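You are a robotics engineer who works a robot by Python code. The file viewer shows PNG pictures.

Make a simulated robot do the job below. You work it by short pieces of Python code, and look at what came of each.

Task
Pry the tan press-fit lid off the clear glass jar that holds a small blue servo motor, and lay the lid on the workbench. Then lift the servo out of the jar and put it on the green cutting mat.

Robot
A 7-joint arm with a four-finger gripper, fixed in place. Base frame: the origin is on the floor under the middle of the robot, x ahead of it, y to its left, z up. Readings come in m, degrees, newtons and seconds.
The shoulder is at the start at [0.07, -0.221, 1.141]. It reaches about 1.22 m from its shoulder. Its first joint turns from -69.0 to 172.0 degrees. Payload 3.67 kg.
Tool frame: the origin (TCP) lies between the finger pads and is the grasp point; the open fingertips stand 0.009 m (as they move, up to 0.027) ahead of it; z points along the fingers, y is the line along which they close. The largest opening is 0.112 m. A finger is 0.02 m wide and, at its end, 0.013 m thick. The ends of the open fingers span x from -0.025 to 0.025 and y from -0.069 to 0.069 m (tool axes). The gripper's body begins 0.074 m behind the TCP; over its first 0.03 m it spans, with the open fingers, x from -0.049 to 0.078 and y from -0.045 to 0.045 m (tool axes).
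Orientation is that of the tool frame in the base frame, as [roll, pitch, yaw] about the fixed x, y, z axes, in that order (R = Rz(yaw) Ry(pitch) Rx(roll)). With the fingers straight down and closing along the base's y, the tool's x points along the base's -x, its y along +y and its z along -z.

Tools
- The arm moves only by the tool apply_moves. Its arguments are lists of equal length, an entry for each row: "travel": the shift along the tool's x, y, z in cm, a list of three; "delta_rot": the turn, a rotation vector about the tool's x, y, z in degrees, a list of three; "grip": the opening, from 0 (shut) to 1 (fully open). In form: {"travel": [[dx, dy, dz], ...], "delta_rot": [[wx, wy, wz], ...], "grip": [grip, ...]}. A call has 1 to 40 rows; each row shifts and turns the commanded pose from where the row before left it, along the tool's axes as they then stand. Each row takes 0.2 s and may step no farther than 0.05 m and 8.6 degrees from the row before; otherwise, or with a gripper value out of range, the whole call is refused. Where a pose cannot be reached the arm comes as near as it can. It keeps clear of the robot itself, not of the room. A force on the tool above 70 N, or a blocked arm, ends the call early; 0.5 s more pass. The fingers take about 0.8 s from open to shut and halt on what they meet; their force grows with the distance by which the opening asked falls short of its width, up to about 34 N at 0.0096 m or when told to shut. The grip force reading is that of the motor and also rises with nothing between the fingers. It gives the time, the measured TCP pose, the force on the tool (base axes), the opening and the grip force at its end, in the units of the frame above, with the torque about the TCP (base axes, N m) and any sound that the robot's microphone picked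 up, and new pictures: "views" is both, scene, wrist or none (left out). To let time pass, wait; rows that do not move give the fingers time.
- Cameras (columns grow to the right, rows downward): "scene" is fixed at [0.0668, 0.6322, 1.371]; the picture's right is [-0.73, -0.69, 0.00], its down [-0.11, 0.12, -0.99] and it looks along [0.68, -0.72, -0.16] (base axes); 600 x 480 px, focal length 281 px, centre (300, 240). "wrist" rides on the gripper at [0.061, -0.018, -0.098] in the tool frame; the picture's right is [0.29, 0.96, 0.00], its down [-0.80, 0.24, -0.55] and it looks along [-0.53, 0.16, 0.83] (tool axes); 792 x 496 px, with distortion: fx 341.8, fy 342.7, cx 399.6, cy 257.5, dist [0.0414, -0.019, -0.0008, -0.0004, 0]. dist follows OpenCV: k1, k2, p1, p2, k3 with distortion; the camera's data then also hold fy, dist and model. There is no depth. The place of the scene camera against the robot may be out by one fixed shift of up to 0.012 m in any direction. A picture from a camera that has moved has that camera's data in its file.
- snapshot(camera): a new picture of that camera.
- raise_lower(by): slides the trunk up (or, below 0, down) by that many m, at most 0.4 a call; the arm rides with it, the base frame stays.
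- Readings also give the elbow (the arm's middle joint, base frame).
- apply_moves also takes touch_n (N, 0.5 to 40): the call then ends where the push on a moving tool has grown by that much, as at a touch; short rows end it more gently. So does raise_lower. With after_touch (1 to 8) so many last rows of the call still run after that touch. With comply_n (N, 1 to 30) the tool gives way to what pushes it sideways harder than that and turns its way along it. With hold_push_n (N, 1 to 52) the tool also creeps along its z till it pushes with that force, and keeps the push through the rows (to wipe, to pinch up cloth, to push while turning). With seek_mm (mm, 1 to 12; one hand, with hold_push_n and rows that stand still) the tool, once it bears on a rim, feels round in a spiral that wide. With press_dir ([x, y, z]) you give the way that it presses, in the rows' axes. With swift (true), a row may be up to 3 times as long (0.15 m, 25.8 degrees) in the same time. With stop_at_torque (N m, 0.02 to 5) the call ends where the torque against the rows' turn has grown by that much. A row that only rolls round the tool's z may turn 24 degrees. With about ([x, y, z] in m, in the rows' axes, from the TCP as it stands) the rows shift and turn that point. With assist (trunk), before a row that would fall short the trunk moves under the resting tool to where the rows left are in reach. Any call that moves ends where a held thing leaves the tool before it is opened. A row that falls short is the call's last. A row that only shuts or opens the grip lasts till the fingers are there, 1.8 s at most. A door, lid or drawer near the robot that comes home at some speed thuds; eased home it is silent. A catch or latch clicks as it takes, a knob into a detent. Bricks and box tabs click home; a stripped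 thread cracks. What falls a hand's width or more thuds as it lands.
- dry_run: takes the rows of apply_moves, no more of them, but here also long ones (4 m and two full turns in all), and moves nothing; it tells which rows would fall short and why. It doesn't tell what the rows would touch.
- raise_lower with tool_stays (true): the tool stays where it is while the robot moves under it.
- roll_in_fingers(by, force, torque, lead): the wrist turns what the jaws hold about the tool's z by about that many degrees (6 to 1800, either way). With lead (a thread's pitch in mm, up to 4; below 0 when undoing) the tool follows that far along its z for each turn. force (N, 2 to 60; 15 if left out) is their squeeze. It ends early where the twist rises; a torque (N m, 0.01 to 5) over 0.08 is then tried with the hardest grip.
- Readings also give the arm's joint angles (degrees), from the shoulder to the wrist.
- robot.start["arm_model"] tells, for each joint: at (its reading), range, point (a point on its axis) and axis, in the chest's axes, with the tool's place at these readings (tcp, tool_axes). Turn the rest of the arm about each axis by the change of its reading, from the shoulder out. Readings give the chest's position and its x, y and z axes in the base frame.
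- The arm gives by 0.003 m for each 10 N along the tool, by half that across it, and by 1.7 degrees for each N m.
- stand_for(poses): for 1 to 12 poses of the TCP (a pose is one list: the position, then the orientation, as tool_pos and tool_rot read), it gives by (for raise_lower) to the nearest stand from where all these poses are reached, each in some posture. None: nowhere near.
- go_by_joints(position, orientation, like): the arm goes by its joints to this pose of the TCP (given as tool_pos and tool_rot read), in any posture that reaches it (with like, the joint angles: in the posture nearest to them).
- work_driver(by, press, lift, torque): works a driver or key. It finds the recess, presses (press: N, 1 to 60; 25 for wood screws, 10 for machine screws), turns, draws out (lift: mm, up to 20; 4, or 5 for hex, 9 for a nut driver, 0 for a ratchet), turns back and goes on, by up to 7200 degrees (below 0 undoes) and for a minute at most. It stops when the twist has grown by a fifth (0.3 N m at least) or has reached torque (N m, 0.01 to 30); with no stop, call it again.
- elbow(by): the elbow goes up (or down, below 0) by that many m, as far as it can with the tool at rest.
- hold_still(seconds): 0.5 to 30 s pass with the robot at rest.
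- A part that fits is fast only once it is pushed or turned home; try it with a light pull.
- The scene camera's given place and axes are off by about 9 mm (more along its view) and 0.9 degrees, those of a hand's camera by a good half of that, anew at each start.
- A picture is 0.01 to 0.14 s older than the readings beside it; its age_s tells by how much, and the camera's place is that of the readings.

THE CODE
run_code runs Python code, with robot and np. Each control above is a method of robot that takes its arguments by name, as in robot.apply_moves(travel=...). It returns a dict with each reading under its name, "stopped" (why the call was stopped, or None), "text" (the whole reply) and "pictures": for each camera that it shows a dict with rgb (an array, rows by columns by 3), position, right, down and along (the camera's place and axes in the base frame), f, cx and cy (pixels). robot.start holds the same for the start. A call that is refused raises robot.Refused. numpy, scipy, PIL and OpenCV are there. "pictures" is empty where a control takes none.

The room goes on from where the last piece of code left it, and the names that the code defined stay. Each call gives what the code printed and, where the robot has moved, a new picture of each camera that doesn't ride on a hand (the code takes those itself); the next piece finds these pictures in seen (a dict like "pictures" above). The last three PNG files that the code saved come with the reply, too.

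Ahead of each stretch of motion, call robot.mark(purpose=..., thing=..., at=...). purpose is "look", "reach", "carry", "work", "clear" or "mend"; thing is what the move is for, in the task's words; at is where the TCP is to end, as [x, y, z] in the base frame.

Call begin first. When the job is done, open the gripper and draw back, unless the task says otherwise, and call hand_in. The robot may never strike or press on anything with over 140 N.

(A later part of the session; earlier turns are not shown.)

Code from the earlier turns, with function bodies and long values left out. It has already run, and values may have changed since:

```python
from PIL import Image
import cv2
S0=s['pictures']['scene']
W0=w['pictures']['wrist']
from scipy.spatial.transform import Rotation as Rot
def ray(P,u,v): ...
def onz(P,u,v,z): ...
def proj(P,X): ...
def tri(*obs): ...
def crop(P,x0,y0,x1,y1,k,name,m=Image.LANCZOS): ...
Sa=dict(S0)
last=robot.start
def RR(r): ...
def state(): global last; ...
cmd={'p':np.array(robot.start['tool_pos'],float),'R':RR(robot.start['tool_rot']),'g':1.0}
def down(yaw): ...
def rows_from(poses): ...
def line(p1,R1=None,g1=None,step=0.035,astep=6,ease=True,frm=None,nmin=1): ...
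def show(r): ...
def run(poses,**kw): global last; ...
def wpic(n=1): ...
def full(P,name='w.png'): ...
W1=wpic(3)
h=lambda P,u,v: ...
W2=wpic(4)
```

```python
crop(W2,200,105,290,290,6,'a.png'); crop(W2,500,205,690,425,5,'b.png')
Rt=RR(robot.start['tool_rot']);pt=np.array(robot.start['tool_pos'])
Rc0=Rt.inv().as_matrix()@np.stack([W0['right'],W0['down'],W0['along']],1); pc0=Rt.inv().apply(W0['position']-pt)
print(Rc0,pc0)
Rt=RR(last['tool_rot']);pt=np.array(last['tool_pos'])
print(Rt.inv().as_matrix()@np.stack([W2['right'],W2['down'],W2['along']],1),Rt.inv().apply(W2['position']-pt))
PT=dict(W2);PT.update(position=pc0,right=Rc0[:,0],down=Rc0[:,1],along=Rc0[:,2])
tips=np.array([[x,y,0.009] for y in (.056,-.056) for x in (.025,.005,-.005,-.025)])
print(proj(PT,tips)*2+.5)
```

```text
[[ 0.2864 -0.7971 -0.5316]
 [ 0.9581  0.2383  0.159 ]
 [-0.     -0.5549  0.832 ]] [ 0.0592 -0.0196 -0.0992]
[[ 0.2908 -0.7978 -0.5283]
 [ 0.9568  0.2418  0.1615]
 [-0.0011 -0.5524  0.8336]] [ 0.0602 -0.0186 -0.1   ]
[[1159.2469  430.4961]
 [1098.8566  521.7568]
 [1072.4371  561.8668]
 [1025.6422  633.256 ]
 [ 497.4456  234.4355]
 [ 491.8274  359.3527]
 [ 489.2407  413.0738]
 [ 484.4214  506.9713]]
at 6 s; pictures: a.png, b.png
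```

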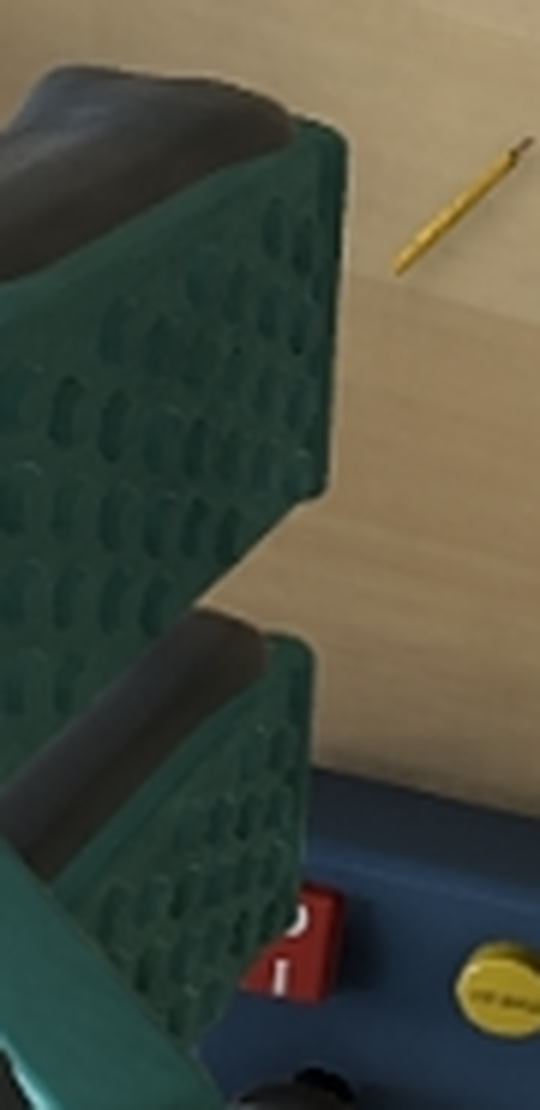

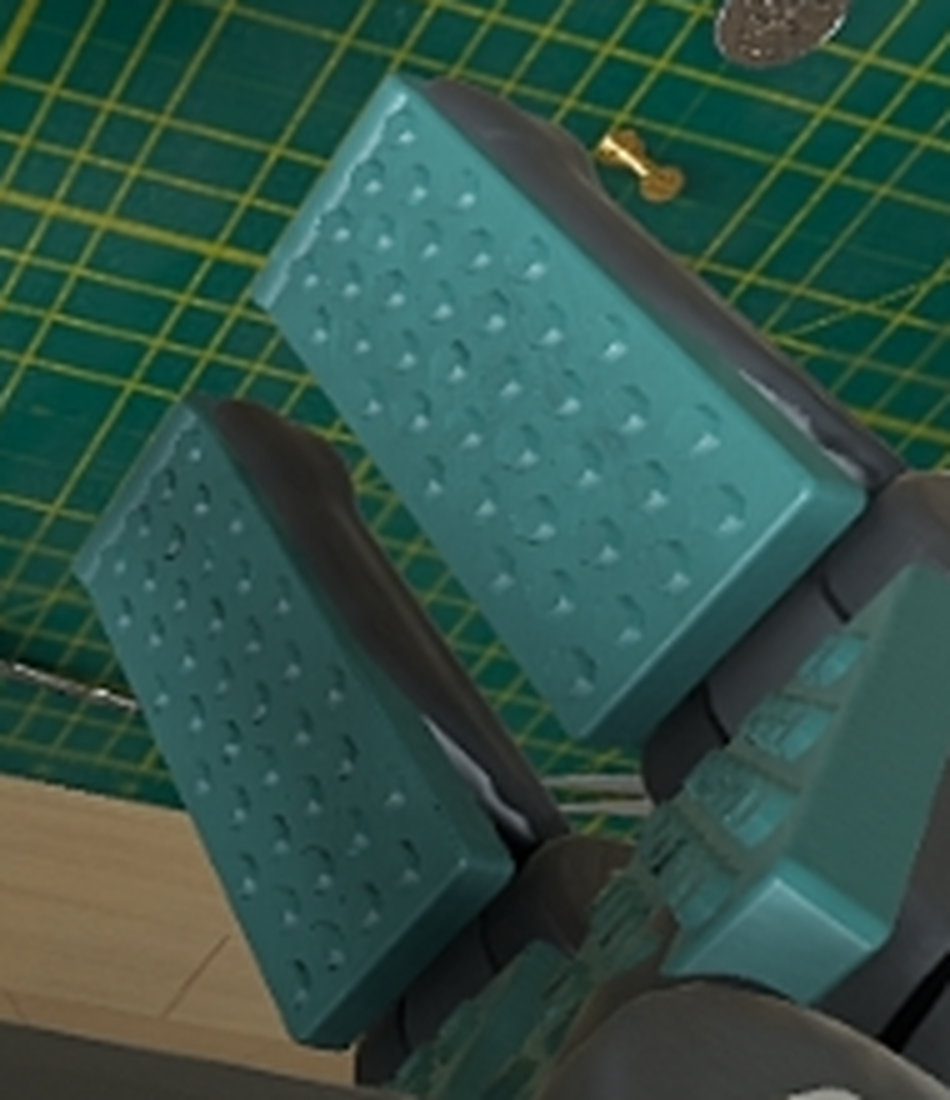

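```python
from scipy.optimize import least_squares
def corr(P,x):
    Q=dict(P);M=np.stack([P['right'],P['down'],P['along']],1)
    Q['position']=np.array(P['position'])+M@x[3:6]
    M=M@Rot.from_rotvec(x[:3]).as_matrix()
    Q['right'],Q['down'],Q['along']=M.T;return Q
def ortho(P,z,x0,x1,y0,y1,res,img=None):
    xs=np.arange(x0,x1,res);ys=np.arange(y0,y1,res)
    X,Y=np.meshgrid(xs,ys,indexing='ij')
    uv=proj(P,np.stack([X.ravel(),Y.ravel(),np.full(X.size,z)],1)).reshape(len(xs),len(ys),2).astype(np.float32)
    return cv2.remap(P['rgb'] if img is None else img,uv[...,0],uv[...,1],cv2.INTER_CUBIC)
gm=np.full((496,792),255,np.uint8)
cv2.fillPoly(gm,[(np.array([[55,290],[270,290],[420,225],[522,245],[515,520],[480,650],[600,660],[680,750],[1070,800],[1020,635],[1150,430],[1240,460],[1510,670],[1440,850],[1584,992],[90,992],[230,820],[130,620]])/2).astype(np.int32)],0)
def matches(A,B,z,x0,x1,y0,y1,res=0.001,hw=14,sr=12,ma=gm,mb=gm,thr=0.85):
    a=cv2.cvtColor(ortho(A,z,x0,x1,y0,y1,res),cv2.COLOR_RGB2GRAY).astype(np.float32);b=cv2.cvtColor(ortho(B,z,x0,x1,y0,y1,res),cv2.COLOR_RGB2GRAY).astype(np.float32)
    m=(ortho(A,z,x0,x1,y0,y1,res,ma)>250)&(ortho(B,z,x0,x1,y0,y1,res,mb)>250)
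    m=cv2.erode(m.astype(np.uint8),np.ones((2*hw+5,2*hw+5)),borderValue=0)
    a=cv2.GaussianBlur(a,(0,0),.8);b=cv2.GaussianBlur(b,(0,0),.8)
    pts=cv2.goodFeaturesToTrack(a,300,0.003,12,mask=m,blockSize=9);out=[]
    for c,r_ in pts.reshape(-1,2).astype(int):
        if min(c,r_)<hw+sr or r_+hw+sr>=a.shape[0] or c+hw+sr>=a.shape[1]: continue
        s=cv2.matchTemplate(b[r_-hw-sr:r_+hw+sr+1,c-hw-sr:c+hw+sr+1],a[r_-hw:r_+hw+1,c-hw:c+hw+1],cv2.TM_CCOEFF_NORMED)
        i,j=np.unravel_index(s.argmax(),s.shape)
        if s.max()<thr or min(i,j)==0 or max(i,j)==2*sr: continue
        di=.5*(s[i-1,j]-s[i+1,j])/(s[i-1,j]-2*s[i,j]+s[i+1,j]);dj=.5*(s[i,j-1]-s[i,j+1])/(s[i,j-1]-2*s[i,j]+s[i,j+1])
        Xa=[x0+r_*res,y0+c*res,z];Xb=[x0+(r_+i+di-sr)*res,y0+(c+j+dj-sr)*res,z]
        out.append(np.r_[proj(A,Xa)[0],proj(B,Xb)[0]])
    return np.array(out)
m12=np.vstack([matches(W1,W2,.785,.83,1.17,-.41,-.05,sr=5),matches(W1,W2,.785,.83,1.0,-.68,-.50,sr=5)])
m01=matches(W0,W1,.78,.83,1.17,-.41,.09,sr=5,thr=.75)
print(len(m12),len(m01))
def onzs(P,uv,z):
    K=np.array([[P['f'],0,P['cx']],[0,P['fy'],P['cy']],[0,0,1]])
    n=cv2.undistortPoints(np.array(uv,float).reshape(-1,1,2),K,np.array(P['dist'])).reshape(-1,2)
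    d=n[:,:1]*P['right']+n[:,1:]*P['down']+P['along'];o=P['position']
    return o+d*((z-o[2])/d[:,2])[:,None]
tipuv=np.array([[500+394/5,205+72/5],[500+250/5,205+293/5],[500+184/5,205+395/5],[500+74/5,205+568/5],[200+349/6,105+130/6],[200+326/6,105+495/6],[200+315/6,105+638/6],[200+297/6,105+925/6]])-.5
def res(x,wt=1):
    A,B,C=corr(W0,x),corr(W1,x),corr(W2,x);z=x[6]
    r1=(proj(C,onzs(B,m12[:,:2],z))-m12[:,2:]).ravel()
    r0=(proj(B,onzs(A,m01[:,:2],z))-m01[:,2:]).ravel()
    t=tips.copy();t[:,2]+=x[7];t[:,1]+=np.sign(t[:,1])*x[8]
    return np.r_[r1/1.0,r0/1.0,wt*(proj(corr(PT,x),t)-tipuv).ravel()/1.5,x[:3]/.008,x[3:6]/.004,x[7]/.001,x[8]/.0007]
for wt in (0,1):
    sol=least_squares(res,np.r_[np.zeros(6),.785,0,0],loss='soft_l1',x_scale=.01,args=(wt,))
    print(np.degrees(sol.x[:3]),sol.x[3:],np.median(np.abs(sol.fun)));print(sol.fun[-24:])
XC=sol.x[:6]
```

```text
156 18
[1.3247 0.2963 0.3757] [-0.0015  0.0007 -0.0018  0.7824  0.      0.    ] 0.19257742884585127
[-0.      0.     -0.      0.     -0.      0.     -0.      0.     -0.
  0.     -0.      0.     -0.      0.     -0.      0.      2.8901  0.6464
  0.8196 -0.3795  0.1734 -0.4601  0.      0.    ]
[1.3137 0.2941 0.3796] [-0.0021  0.0015 -0.003   0.7839  0.0001  0.0001] 0.19981131162138865
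[-0.2319 -0.0866 -0.1234  0.2928  0.257  -0.0815 -0.0911  0.5554  0.134
 -0.1935  0.058  -0.6779  0.0815  0.8425 -0.1269 -0.3559  2.866   0.6417
  0.8281 -0.5237  0.3779 -0.7538  0.0639  0.1521]
at 6 s; pictures: none, as the robot has not moved
```

```python
C1,C2=corr(W1,XC),corr(W2,XC)
def cp(pts,x0,y0,k): return np.array(pts,float)/k+[x0,y0]-.5
top2=cp([(135,660),(170,780),(240,875),(350,950),(510,982),(660,952),(790,868),(870,745),(330,310),(500,255),(640,272)],310,70,6)
bot2=cp([(230,330),(360,232),(510,198),(650,225),(790,322)],310,70,6)
top1=cp([(755,430),(820,520),(868,650),(868,780),(820,880),(740,935)],150,80,7)
bot1=cp([(770,380),(850,462),(905,590),(917,700)],150,80,7)
base2=cp([(400,108),(515,83),(630,110)],310,70,6)
base1=cp([(780,131),(1082,470),(1050,300)],150,80,7)
def rs(x):
    cx,cy,r,zt,zb,rj=x
    f=lambda P,uv,z,r:np.linalg.norm(onzs(P,uv,z)[:,:2]-[cx,cy],axis=1)-r
    return np.r_[f(C2,top2,zt,r-.0005),f(C2,bot2,zb,r),f(C1,top1,zt,r-.0005),f(C1,bot1,zb,r),f(C2,base2,.785,rj),f(C1,base1,.785,rj)]*1000
so=least_squares(rs,[.94,-.455,.04,.89,.88,.038],x_scale=.01);print(so.x,so.fun.round(1))
Image.fromarray(ortho(C2,.783,.80,1.25,-.75,-.15,.0005)[::-1,::-1]).save('o.png')
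```

```text
[ 0.9375 -0.4591  0.0392  0.8894  0.8733  0.0409] [ 0.2  0.6  0.6  0.4 -0.2 -0.4  0.1  0.1 -2.1 -1.5 -1.1  0.5  0.3  0.4
  0.4  0.6  1.7  0.8 -0.1 -0.3 -0.  -0.4 -0.2  0.3 -0.5 -0.3 -0.2 -0.
 -0.   0.5 -1.7  1.4]
at 6 s; pictures: o.png
```

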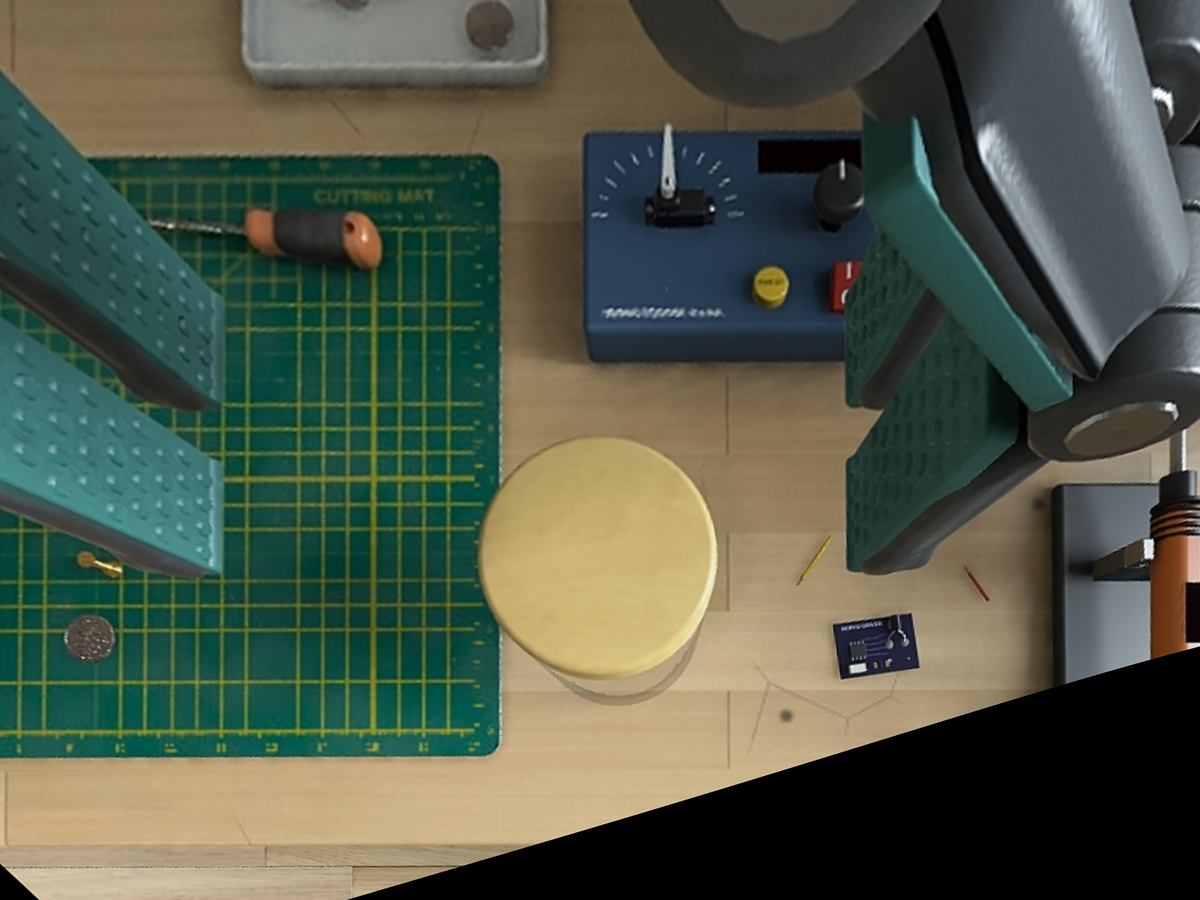

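```python
CT=corr(PT,XC)
def onx(P,u,v,x):
    o,d=ray(P,u,v);return o+d*(x-o[0])/d[0]
for x in (.025,.026,.027):
    print(x,'distal joints',onx(*h(CT,182,320),x),onx(*h(CT,1435,636),x))
for x in (.028,.031,.034):
    print(x,'knuckles',onx(*h(CT,508,752),x),onx(*h(CT,1375,902),x))
print('distal hub',[onx(*h(CT,u,v),.025) for u,v in [(65,335),(297,340),(180,293),(170,372),(1500,685),(1362,600)]])
print('pad heel',onx(*h(CT,1322,606),.025),onx(*h(CT,1346,606),.025),onx(*h(CT,343,352),.025))
print('prox pad',[onx(*h(CT,u,v),.024) for u,v in [(250,372),(293,368),(428,600),(472,580),(1368,637),(1312,760)]])
print('prox link',[onx(*h(CT,u,v),.024) for u,v in [(222,385),(150,435),(365,590),(300,700)]])
```

```text
0.025 distal joints [ 0.025  -0.0695 -0.0391] [ 0.025   0.0711 -0.0381]
0.026 distal joints [ 0.026  -0.0681 -0.041 ] [ 0.026   0.0683 -0.04  ]
0.027 distal joints [ 0.027  -0.0667 -0.0428] [ 0.027   0.0656 -0.0419]
0.028 knuckles [ 0.028  -0.0274 -0.0798] [ 0.028   0.0244 -0.0794]
0.031 knuckles [ 0.031  -0.0268 -0.082 ] [ 0.031   0.02   -0.0816]
0.034 knuckles [ 0.034  -0.0263 -0.0842] [ 0.034   0.0155 -0.0839]
distal hub [array([ 0.025 , -0.0731, -0.0465]), array([ 0.025 , -0.061 , -0.0372]), array([ 0.025 , -0.0732, -0.0339]), array([ 0.025 , -0.0643, -0.0482]), array([ 0.025 ,  0.0728, -0.0458]), array([ 0.025 ,  0.0642, -0.0335])]
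pad heel [ 0.025   0.0549 -0.0378] [ 0.025   0.0596 -0.0362] [ 0.025  -0.057  -0.0372]
prox pad [array([ 0.024 , -0.0614, -0.0434]), array([ 0.024 , -0.0594, -0.0409]), array([ 0.024 , -0.0368, -0.0666]), array([ 0.024 , -0.0351, -0.0638]), array([ 0.024 ,  0.0599, -0.0407]), array([ 0.024 ,  0.0348, -0.0637])]
prox link [array([ 0.024 , -0.0616, -0.0466]), array([ 0.024 , -0.0607, -0.0557]), array([ 0.024 , -0.0405, -0.0668]), array([ 0.024 , -0.0393, -0.0759])]
at 6 s; pictures: none, as the robot has not moved
```

```python
def tipz(w): return -0.078+np.sqrt(0.056**2-(w/2-0.015)**2)+0.0488
print([ (w,round(tipz(w),4)) for w in (0,.012,.03,.078,.095,.112)])
C0=corr(W0,XC)
def omap(P,z,x0,x1,y0,y1,res,name,step=.05):
    im=np.ascontiguousarray(ortho(P,z,x0,x1,y0,y1,res)[::-1,::-1])
    for x in np.arange(np.ceil(x0/step)*step,x1,step):
        r_=int(round((x1-x)/res))-1;cv2.line(im,(0,r_),(12,r_),(255,0,0));cv2.putText(im,'%.2f'%x,(14,r_+4),0,.45,(255,0,0))
    for y in np.arange(np.ceil(y0/step)*step,y1,step):
        c=int(round((y1-y)/res))-1;cv2.line(im,(c,0),(c,12),(255,0,0));cv2.putText(im,'%.2f'%y,(c-20,26),0,.45,(255,0,0))
    if name: Image.fromarray(im).save(name)
    return im
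omap(C1,.783,.78,1.2,-.75,0.1,.0006,'o1.png');omap(C0,.783,.78,1.2,-.1,0.7,.0006,'o0.png')
```

```text
[(0, np.float64(0.0248)), (0.012, np.float64(0.0261)), (0.03, np.float64(0.0268)), (0.078, np.float64(0.0214)), (0.095, np.float64(0.0164)), (0.112, np.float64(0.0089))]
at 6 s; pictures: o1.png, o0.png
```

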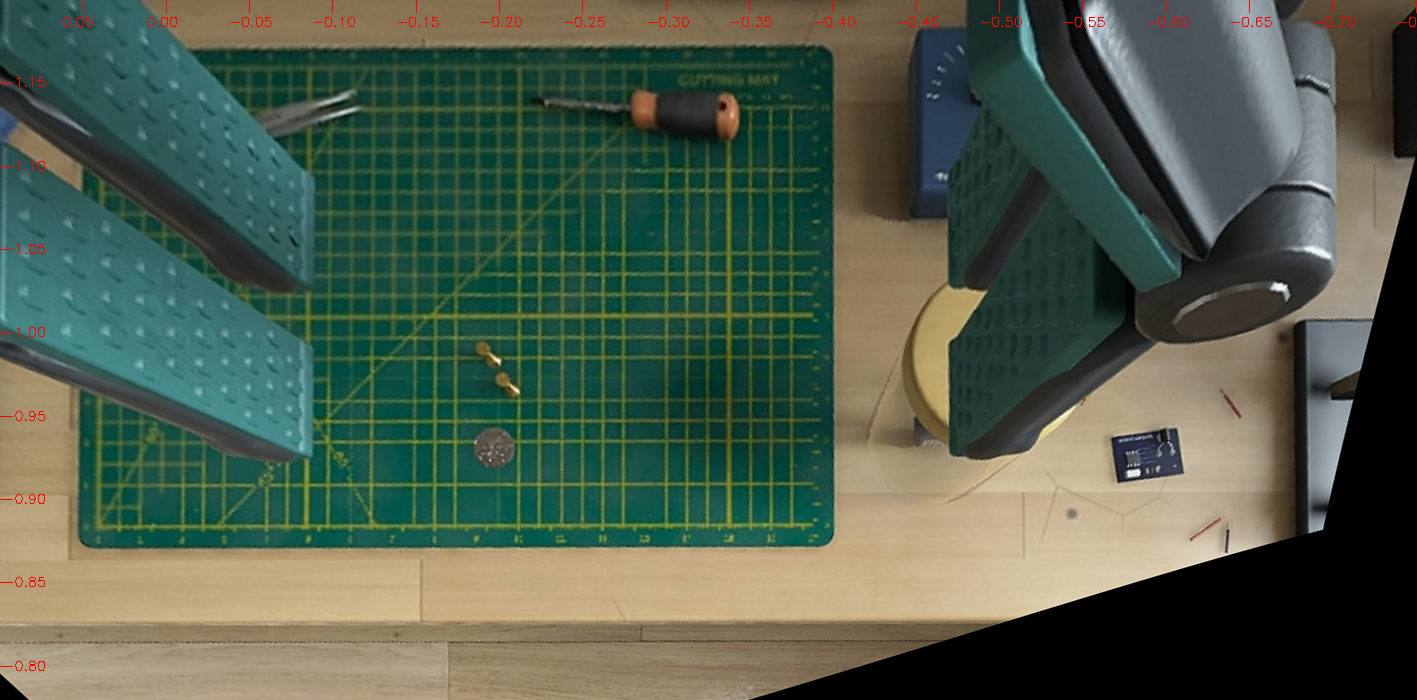

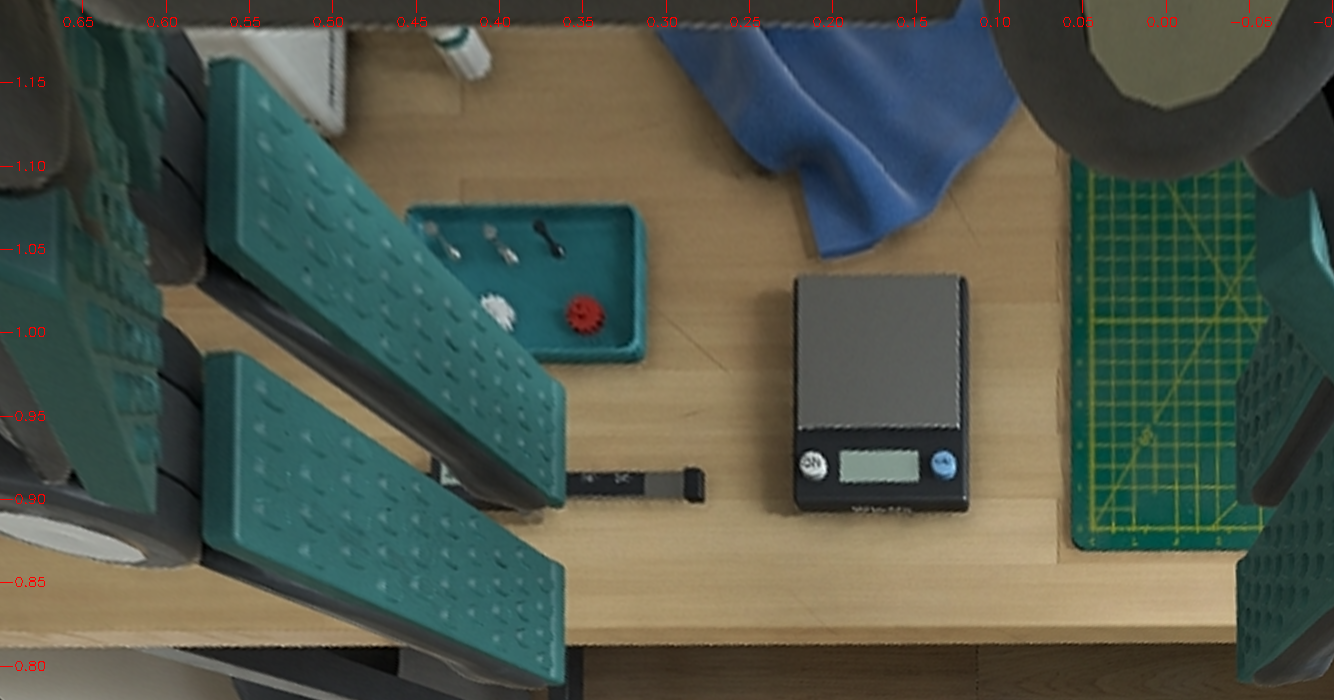

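```python
robot.mark(purpose='reach',thing='tan lid of the glass jar',at=[0.9375,-0.459,0.898])
r=run(line([0.9375,-0.458,0.92],g1=0.098/0.112,step=.02))
W3=wpic(4);C3=corr(W3,XC);print(W3['position'])
def overlay(P,curves,box=None,k=2,name='w.png'):
    x0,y0,x1,y1=box or (0,0,792,496)
    im=np.array(Image.fromarray(P['rgb'][y0:y1,x0:x1]).resize(((x1-x0)*k,(y1-y0)*k),Image.LANCZOS))
    cols=[(255,0,0),(0,0,255),(255,0,255),(0,255,255),(0,255,0),(255,255,255)]
    for i,c in enumerate(curves):
        for u,v in (proj(P,c)+.5-[x0,y0])*k: cv2.circle(im,(int(round(u)),int(round(v))),1,cols[i%6],-1)
    Image.fromarray(im).save(name)
def circ(cx,cy,r,z,n=48):
    t=np.linspace(0,2*np.pi,n,endpoint=False);return np.stack([cx+r*np.cos(t),cy+r*np.sin(t),np.full(n,z)],1)
overlay(C3,[circ(.9375,-.4591,.039,.8894),circ(.9375,-.4591,.0392,.8733)],(240,70,560,350),4)
```

```text
{'stopped': None, 'time_s': 7.8, 'tool_pos': [0.9377, -0.4606, 0.9203], 'tool_rot': [-179.8, 0.0, -180.0], 'ft_force': [-0.5, -0.4, 0.1], 'wrist_torque': [0.03, 0.01, -0.01], 'width': 0.0975, 'gripper_force': 0.2, 'joint angles': [120.4, 19.7, 3.8, 61.0, -15.6, -59.2, -7.2]}
[ 0.8781 -0.4792  1.0186]
at 8 s; pictures: scene, w.png
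```

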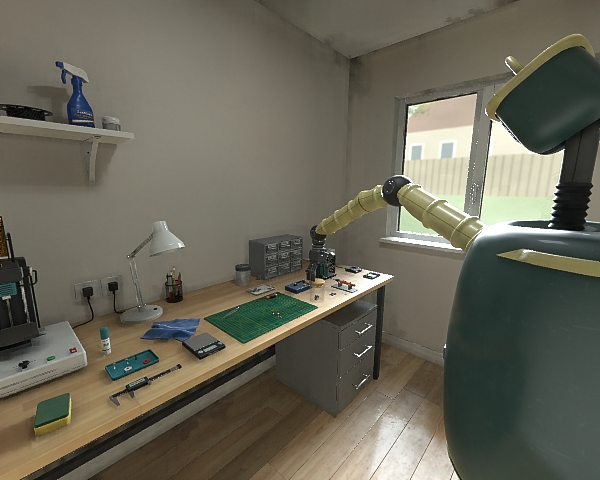

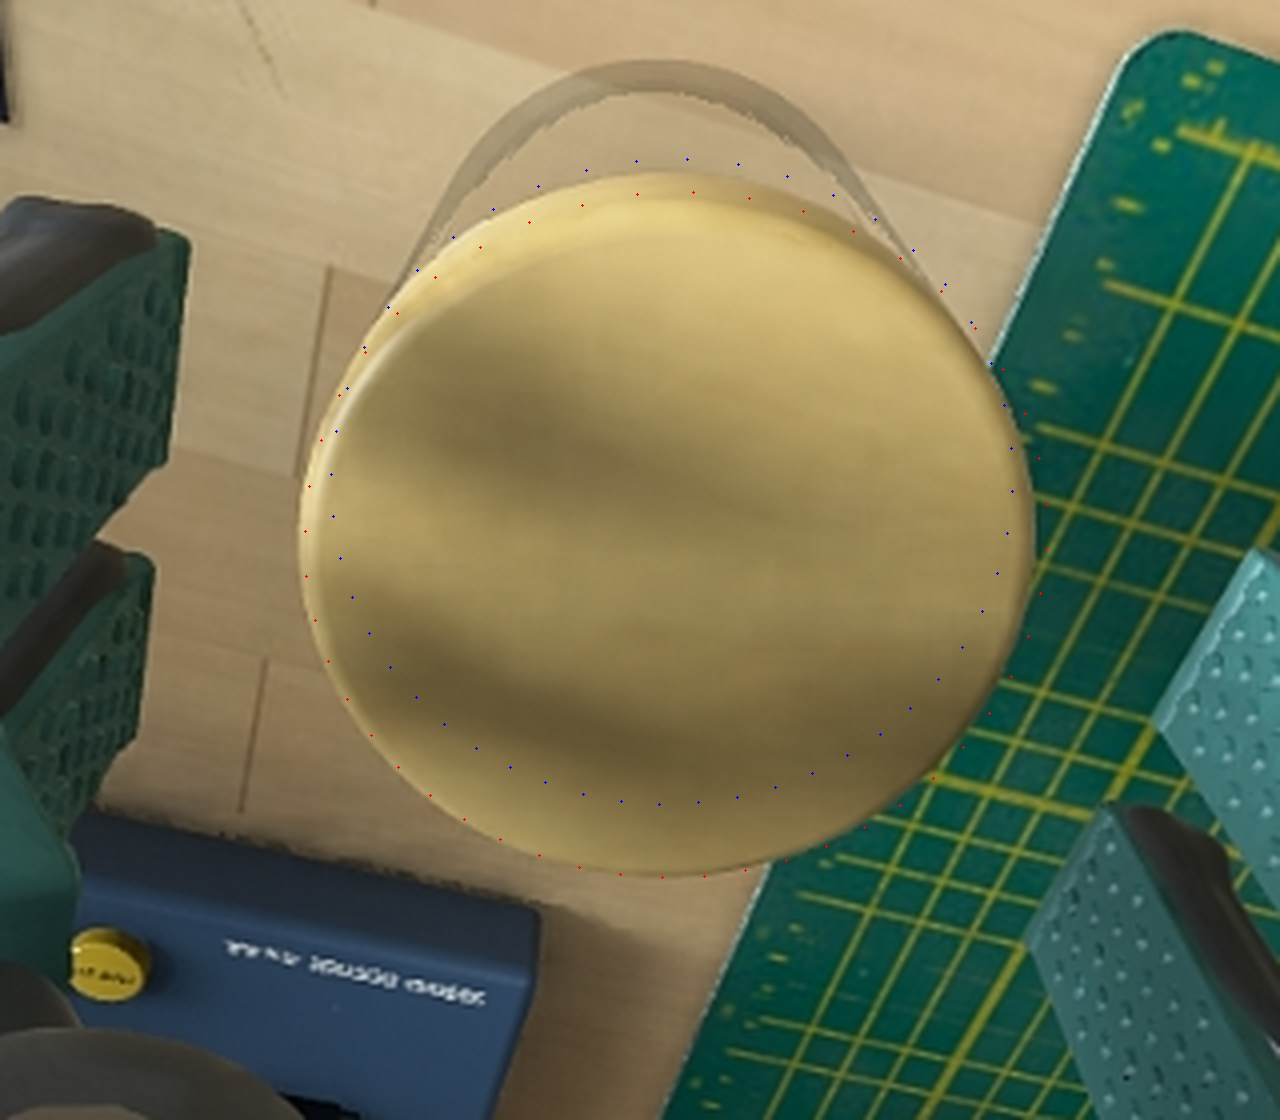

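```python
sil3=cp([(298,540),(318,640),(375,745),(470,828),(570,867),(665,878),(780,860),(890,800),(990,690),(1035,540),(1010,410),(950,305),(850,222),(760,184),(670,172),(570,183),(470,228),(390,308),(325,420)],240,70,4)
sil2=cp([(125,600),(160,775),(240,880),(350,952),(510,983),(660,953),(790,869),(870,748),(901,600),(870,445),(790,322),(650,225),(510,198),(360,232),(230,330),(150,470)],310,70,6)
sil1=cp([(770,380),(850,462),(905,590),(917,700),(890,810),(820,895),(740,938),(360,282),(280,318),(205,378)],150,80,7)
def sild(P,uv,cx,cy,r,zt,zb,f=.003):
    prof=[(r,z) for z in np.linspace(zb,zt-f,12)]+[(r-f+f*np.cos(a),zt-f+f*np.sin(a)) for a in np.linspace(0,np.pi/2,8)]
    return np.min([np.linalg.norm(onzs(P,uv,z)[:,:2]-[cx,cy],axis=1)-q for q,z in prof],0)
so=least_squares(lambda x:np.r_[sild(C1,sil1,*x),sild(C2,sil2,*x),sild(C3,sil3,*x)]*1000,[.938,-.46,.039,.889,.876],x_scale=.01);print(so.x,so.fun.round(1))
for u,v in cp([(1255,545),(1151,718),(1108,800),(1024,935)],240,70,4):
    o,d=ray(CT,u,v);print(o+d*(.04875-o[1])/d[1])
for u,v in cp([(192,235),(168,462),(156,560),(138,738)],240,70,4):
    o,d=ray(CT,u,v);print(o+d*(-.04875-o[1])/d[1])
print(tipz(.0975))
crop(Sa,304,272,330,308,30,'s.png',Image.NEAREST)
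```

```text
[ 0.9382 -0.4595  0.0397  0.8896  0.8739] [ 0.3  0.8 -0.1 -0.2  0.6  0.3 -0.7  0.9  0.9  1.2 -0.2  0.4  0.2 -0.
 -0.4 -0.4  0.2  0.4  0.8  1.1  0.9  0.7  0.6  0.2 -0.  -0.2  0.  -0.2
  0.1  0.5  0.3  0.3  0.1 -0.7 -0.7 -0.6 -0.8 -0.5 -1.1 -1.1 -1.1 -0.7
 -0.5 -0.8 -0.5]
[0.0253 0.0488 0.0153]
[0.0055 0.0488 0.0158]
[-0.0043  0.0488  0.015 ]
[-0.0241  0.0488  0.0161]
[ 0.0252 -0.0488  0.015 ]
[ 0.0051 -0.0488  0.0153]
[-0.0046 -0.0488  0.015 ]
[-0.0254 -0.0488  0.0161]
0.015487106641625399
at 8 s; pictures: s.png
```

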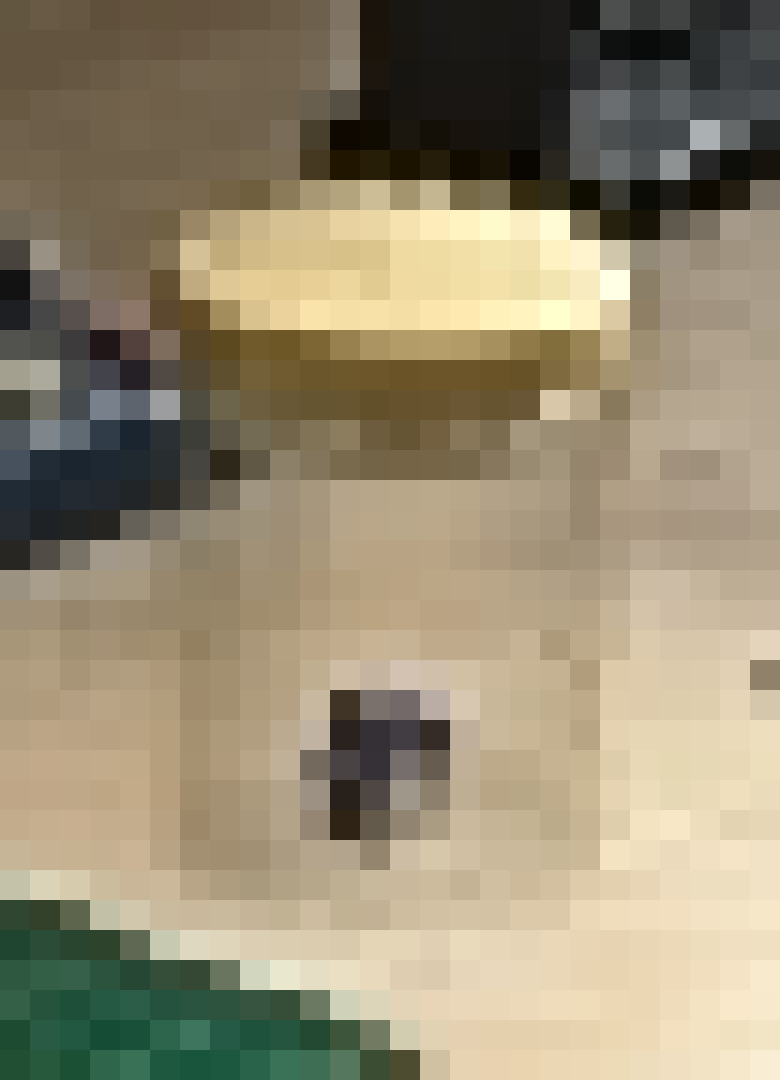

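```python
def jmask(P):
    m=gm.copy();uv=proj(P,np.vstack([circ(.938,-.46,.044,.892),circ(.938,-.46,.044,.783)]))
    cv2.fillConvexPoly(m,cv2.convexHull(uv.astype(np.int32)),0);return m
g3=cv2.erode(jmask(C3),np.ones((25,41)))
m23=matches(C2,C3,.783,.84,1.06,-.68,-.25,res=.0007,sr=6,ma=jmask(C2),mb=g3)
m12b=matches(C1,C2,.783,.84,1.08,-.68,-.1,res=.0008,sr=6,ma=jmask(C1),mb=jmask(C2))
print(len(m23),len(m12b))
def zz(P,uv,z):
    X=onzs(P,uv,.783);return z+.002*((X[:,1]>-.4)&(X[:,0]>.872))
def res2(x):
    A,B,C=corr(C1,x[0:6]),corr(C2,x[6:12]),corr(C3,x[12:18]);z=x[18];L=x[19:24]
    return np.r_[(proj(B,onzs(A,m12b[:,:2],zz(C1,m12b[:,:2],z)))-m12b[:,2:]).ravel()/.4,(proj(C,onzs(B,m23[:,:2],zz(C2,m23[:,:2],z)))-m23[:,2:]).ravel()/.4,
       (x[:18].reshape(3,6)/([.002]*3+[.0007]*3)).ravel(),np.r_[sild(A,sil1,*L),sild(B,sil2,*L),sild(C,sil3,*L)]/.0003]
s2=least_squares(res2,np.r_[np.zeros(18),.783,so.x],x_scale=.01,loss='soft_l1');print(s2.x[:18].reshape(3,6),s2.x[18:],s2.fun[-45:].round(1),np.median(abs(s2.fun)))
D1,D2,D3=corr(C1,s2.x[0:6]),corr(C2,s2.x[6:12]),corr(C3,s2.x[12:18]);JC=s2.x[19:21]
for P,uv in [(D3,cp([(400,287),(447,195),(916,260),(852,165)],240,70,4)),(D1,cp([(470,235),(600,178),(930,745),(1040,580)],150,80,7))]:
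    for u,v in uv:
        o,d=ray(P,u,v);t=np.dot(JC-o[:2],d[:2])/np.dot(d[:2],d[:2]);X=o+t*d;print(round(np.linalg.norm(X[:2]-JC),4),round(X[2],4))
```

```text
34 163
[[-0.0086  0.0012 -0.0002  0.0002 -0.0003 -0.    ]
 [-0.009  -0.0018 -0.0001 -0.0003  0.0001  0.0007]
 [-0.0066 -0.0003  0.     -0.      0.0002 -0.0007]] [ 0.7792  0.9406 -0.459   0.0402  0.8881  0.8733] [ 0.3  2.2 -0.7 -0.9  1.9  1.  -1.6  0.8  0.9  2.2 -0.4  2.3  2.   1.4
 -0.3 -1.  -0.1 -0.4  0.3  1.3  0.4  0.   0.  -0.6 -0.9 -1.   0.1 -1.2
 -0.7  0.6  0.4  0.4  0.3 -1.9 -1.3 -0.1 -0.3  0.9 -0.7 -0.5 -0.4  0.4
  0.4 -1.3 -1. ] 0.20424461624905632
0.0395 0.8452
0.0399 0.7908
0.0403 0.8504
0.0407 0.7913
0.0404 0.8446
0.0404 0.8039
0.0398 0.8458
0.0382 0.7752
at 8 s; pictures: none, as the robot has not moved
```

```python
cmd['p']=np.array([0.9375,-0.4606,0.9202])
ps=line([0.9395,-0.4595,0.8995],g1=0.090/0.112,step=.008)
r=run(ps,touch_n=5)
if not r['stopped']:
    p,R=cmd['p'],cmd['R']
    r=run([(p,R,.083/.112),(p,R,.066/.112),(p,R,.066/.112),(p,R,.066/.112)])
W4=wpic(3);full(W4)
```

```text
{'stopped': None, 'time_s': 9.6, 'tool_pos': [0.9402, -0.4582, 0.8995], 'tool_rot': [-179.9, 0.0, -180.0], 'ft_force': [0.1, -0.1, -0.2], 'wrist_torque': [0.01, 0.01, 0.0], 'width': 0.0911, 'gripper_force': 0.1, 'joint angles': [118.7, 19.6, 4.0, 60.4, -15.4, -58.2, -7.2]}
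{'stopped': None, 'time_s': 10.9, 'tool_pos': [0.9392, -0.4574, 0.8998], 'tool_rot': [-180.0, 0.1, 180.0], 'ft_force': [1.8, -0.3, 2.0], 'wrist_torque': [0.0, 0.0, -0.03], 'width': 0.0777, 'gripper_force': 33.4, 'joint angles': [118.9, 19.6, 4.0, 60.5, -15.3, -58.2, -7.2]}
at 11 s; pictures: scene, w.png
```

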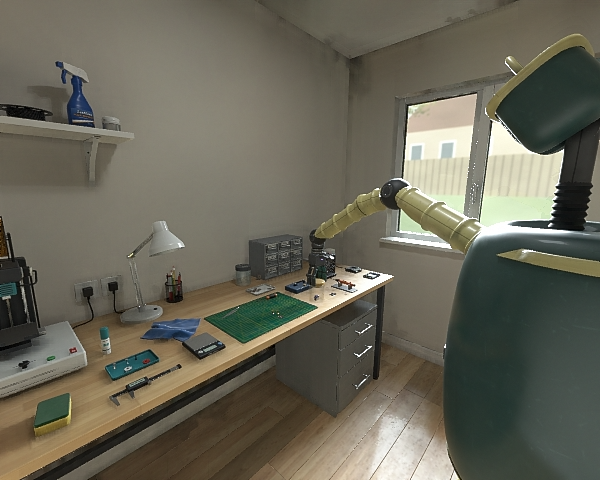

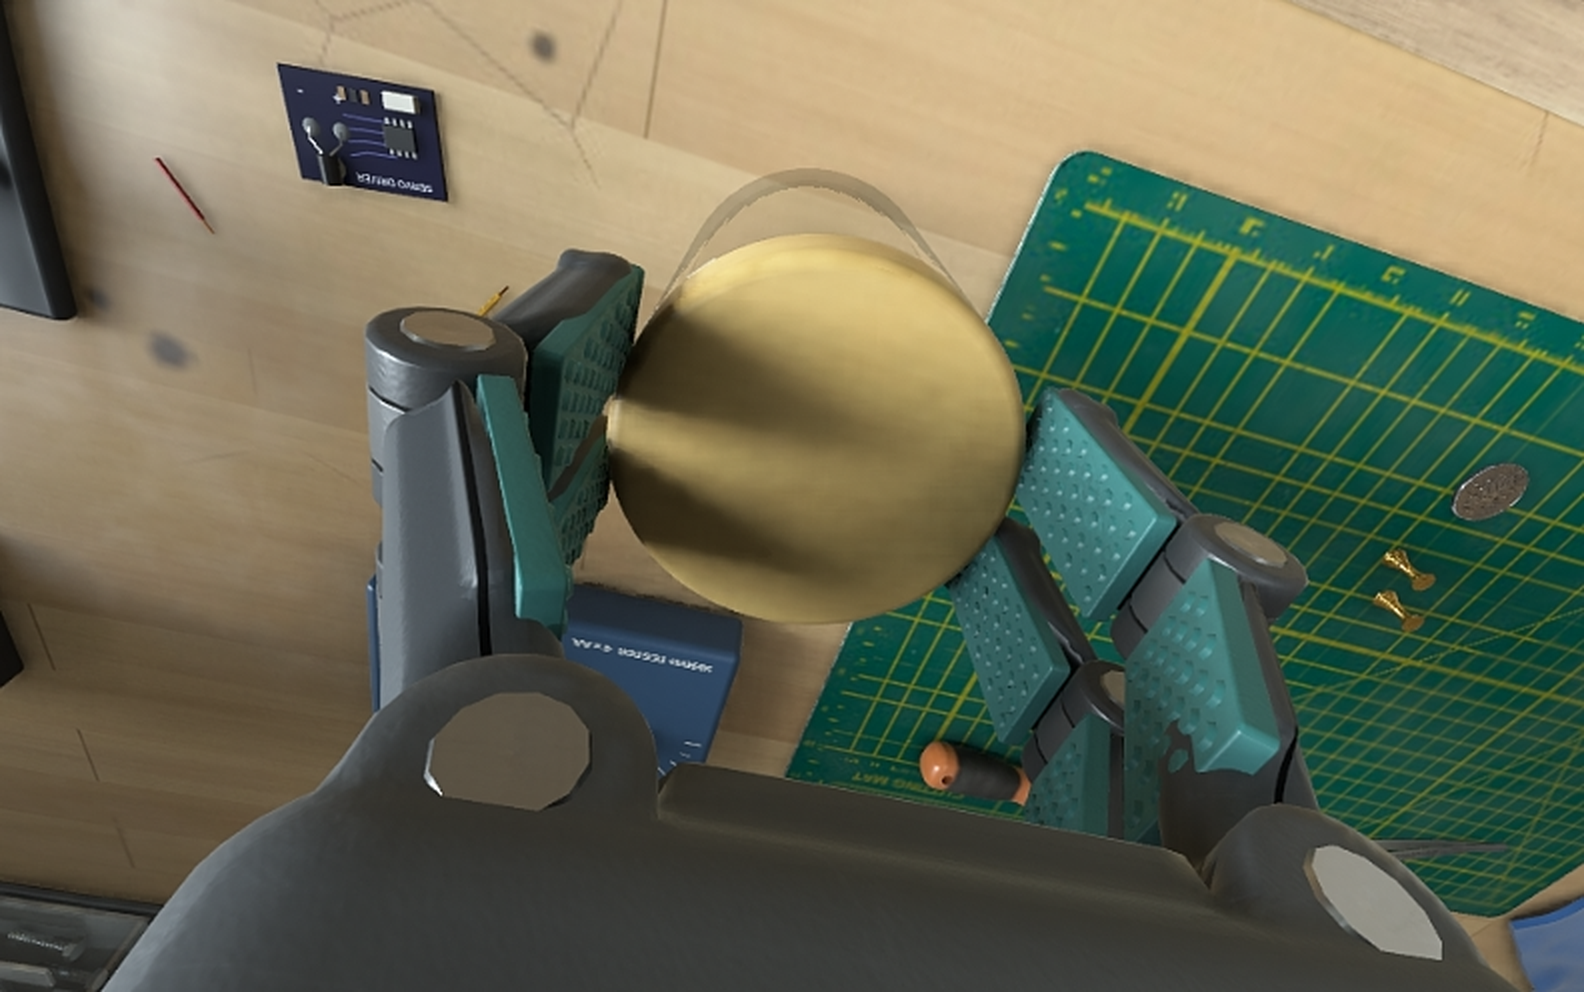

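```python
cmd['p']=np.array([0.9395,-0.458,0.8995])
P0,R0=cmd['p'].copy(),cmd['R'];G=cmd['g']
piv=np.array([0.9395,-0.498,0.875])
def pry(a,dz=0):
    Q=Rot.from_rotvec([a,0,0],degrees=True);return (piv+Q.apply(P0-piv)+[0,0,dz],Q*R0,G)
robot.mark(purpose='work',thing='tan press-fit lid',at=pry(4,-.001)[0].tolist())
r=run([pry(.5,-.001),pry(1.5,-.0015),pry(2.5,-.0015),pry(3.3,-.0015),pry(4,-.0015)]);print(r['text'])
W5=wpic(3);full(W5)
```

```text
{'stopped': None, 'time_s': 12.2, 'tool_pos': [0.9392, -0.4615, 0.9007], 'tool_rot': [177.0, 0.1, 180.0], 'ft_force': [0.2, -3.1, 3.4], 'wrist_torque': [-0.57, 0.06, 0.01], 'width': 0.0777, 'gripper_force': 33.8, 'joint angles': [118.5, 21.4, 5.6, 59.4, -14.1, -59.4, -8.9]}
time_s: 12.2
tool_pos: [0.9392, -0.4615, 0.9007]
tool_rot: [177.0, 0.1, 180.0]
ft_force: [0.2, -3.1, 3.4]
wrist_torque: [-0.57, 0.06, 0.01]
width: 0.0777
gripper_force: 33.8
joint angles: [118.5, 21.4, 5.6, 59.4, -14.1, -59.4, -8.9]
elbow: [0.5136, -0.4088, 1.3373]
joints allow a turn about the tool's z of: [210.0, -180.0]
trunk travel left (down, up): [-0.589, 0.251]
chest position: [0.0007, -0.0008, 1.1405]
chest axes: [[1.0, -0.0002, 0.0001], [0.0002, 1.0, 0.0005], [-0.0001, -0.0005, 1.0]]
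at 12 s; pictures: scene, w.png
```

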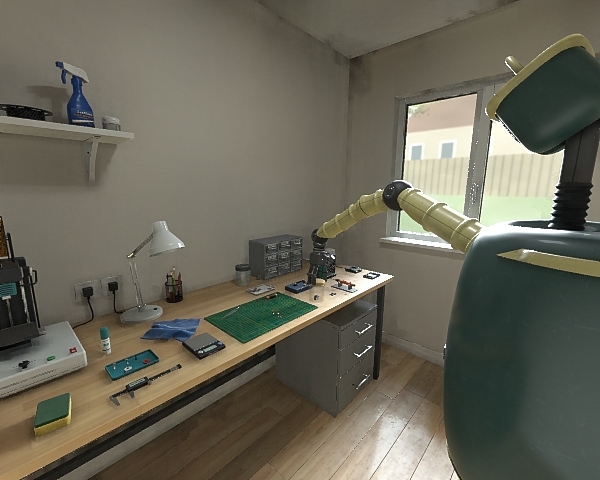

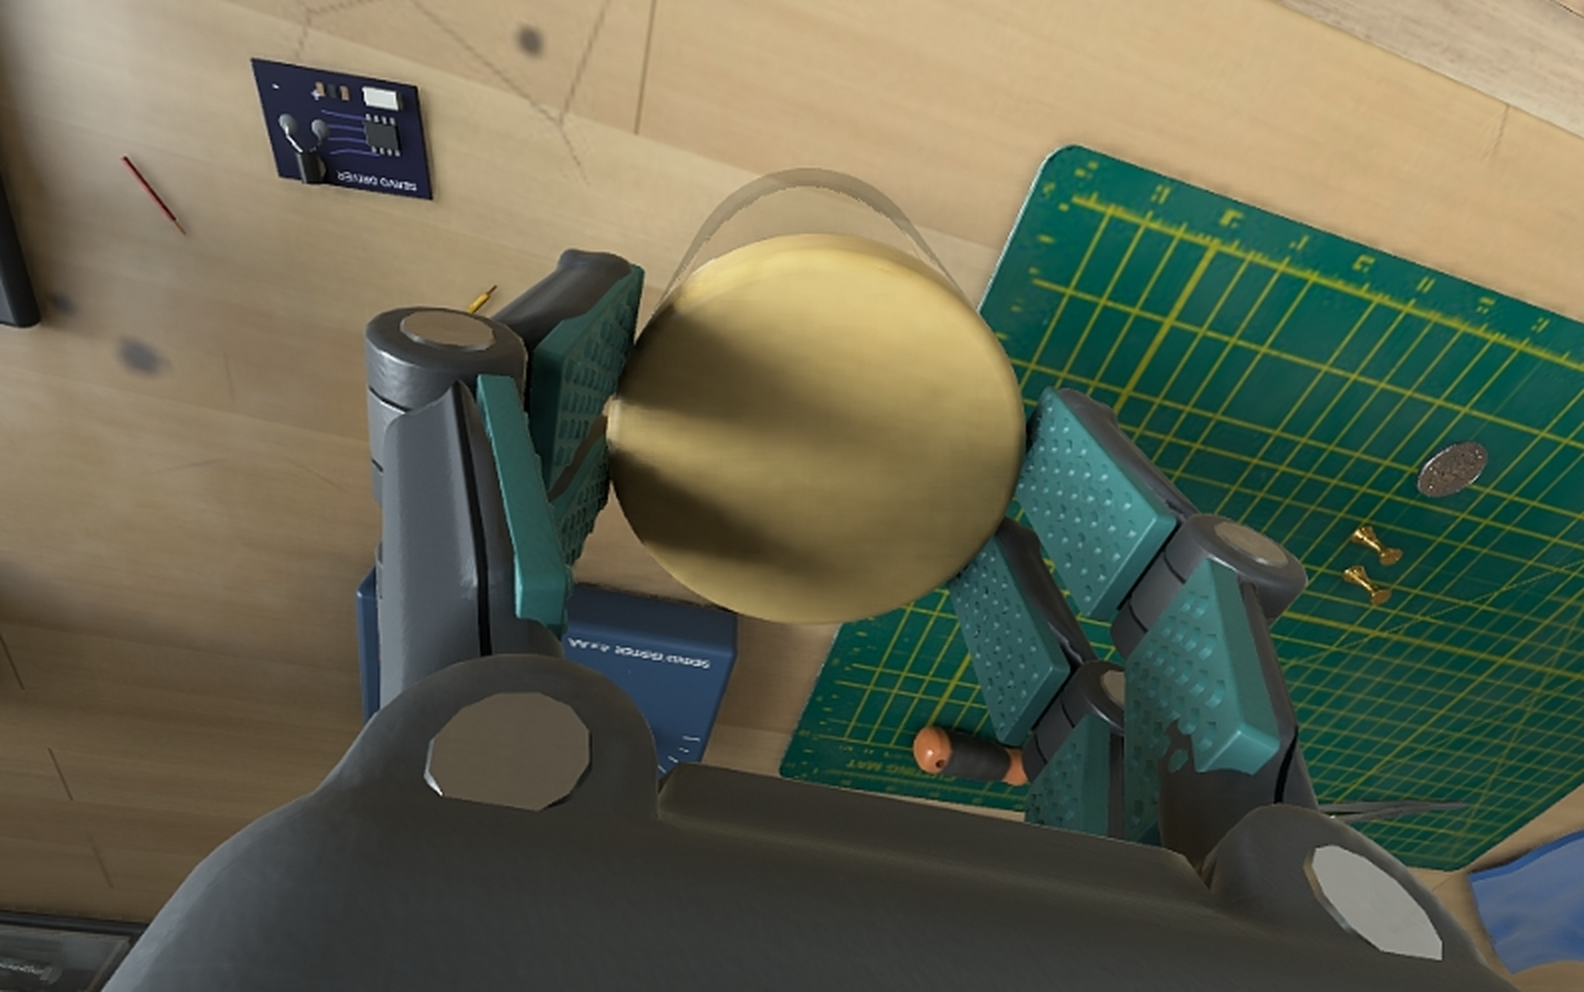

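```python
def pry(a,dz=0,dy=0):
    Q=Rot.from_rotvec([a,0,0],degrees=True);return (piv+Q.apply(P0-piv)+[0,dy,dz],Q*R0,G)
robot.mark(purpose='work',thing='tan press-fit lid',at=pry(6,-.0058,.002)[0].tolist())
r=run([pry(4,-.003),pry(4.3,-.0045,.0003),pry(5,-.005,.001),pry(5.5,-.0055,.0015),pry(6,-.0058,.002)]);print(r['text'])
W6=wpic(3);full(W6)
```

```text
{'stopped': None, 'time_s': 13.3, 'tool_pos': [0.9398, -0.4633, 0.9025], 'tool_rot': [176.0, 0.2, -180.0], 'ft_force': [1.6, -6.7, 7.5], 'wrist_torque': [-1.04, -0.02, 0.04], 'width': 0.0777, 'gripper_force': 33.8, 'joint angles': [118.4, 21.9, 6.1, 59.3, -13.7, -59.7, -9.5]}
time_s: 13.3
tool_pos: [0.9398, -0.4633, 0.9025]
tool_rot: [176.0, 0.2, -180.0]
ft_force: [1.6, -6.7, 7.5]
wrist_torque: [-1.04, -0.02, 0.04]
width: 0.0777
gripper_force: 33.8
joint angles: [118.4, 21.9, 6.1, 59.3, -13.7, -59.7, -9.5]
elbow: [0.5094, -0.4105, 1.3396]
joints allow a turn about the tool's z of: [210.0, -180.0]
trunk travel left (down, up): [-0.589, 0.251]
chest position: [-0.001, -0.001, 1.1404]
chest axes: [[1.0, -0.0002, 0.0003], [0.0002, 1.0, 0.001], [-0.0003, -0.001, 1.0]]
at 13 s; pictures: scene, w.png
```

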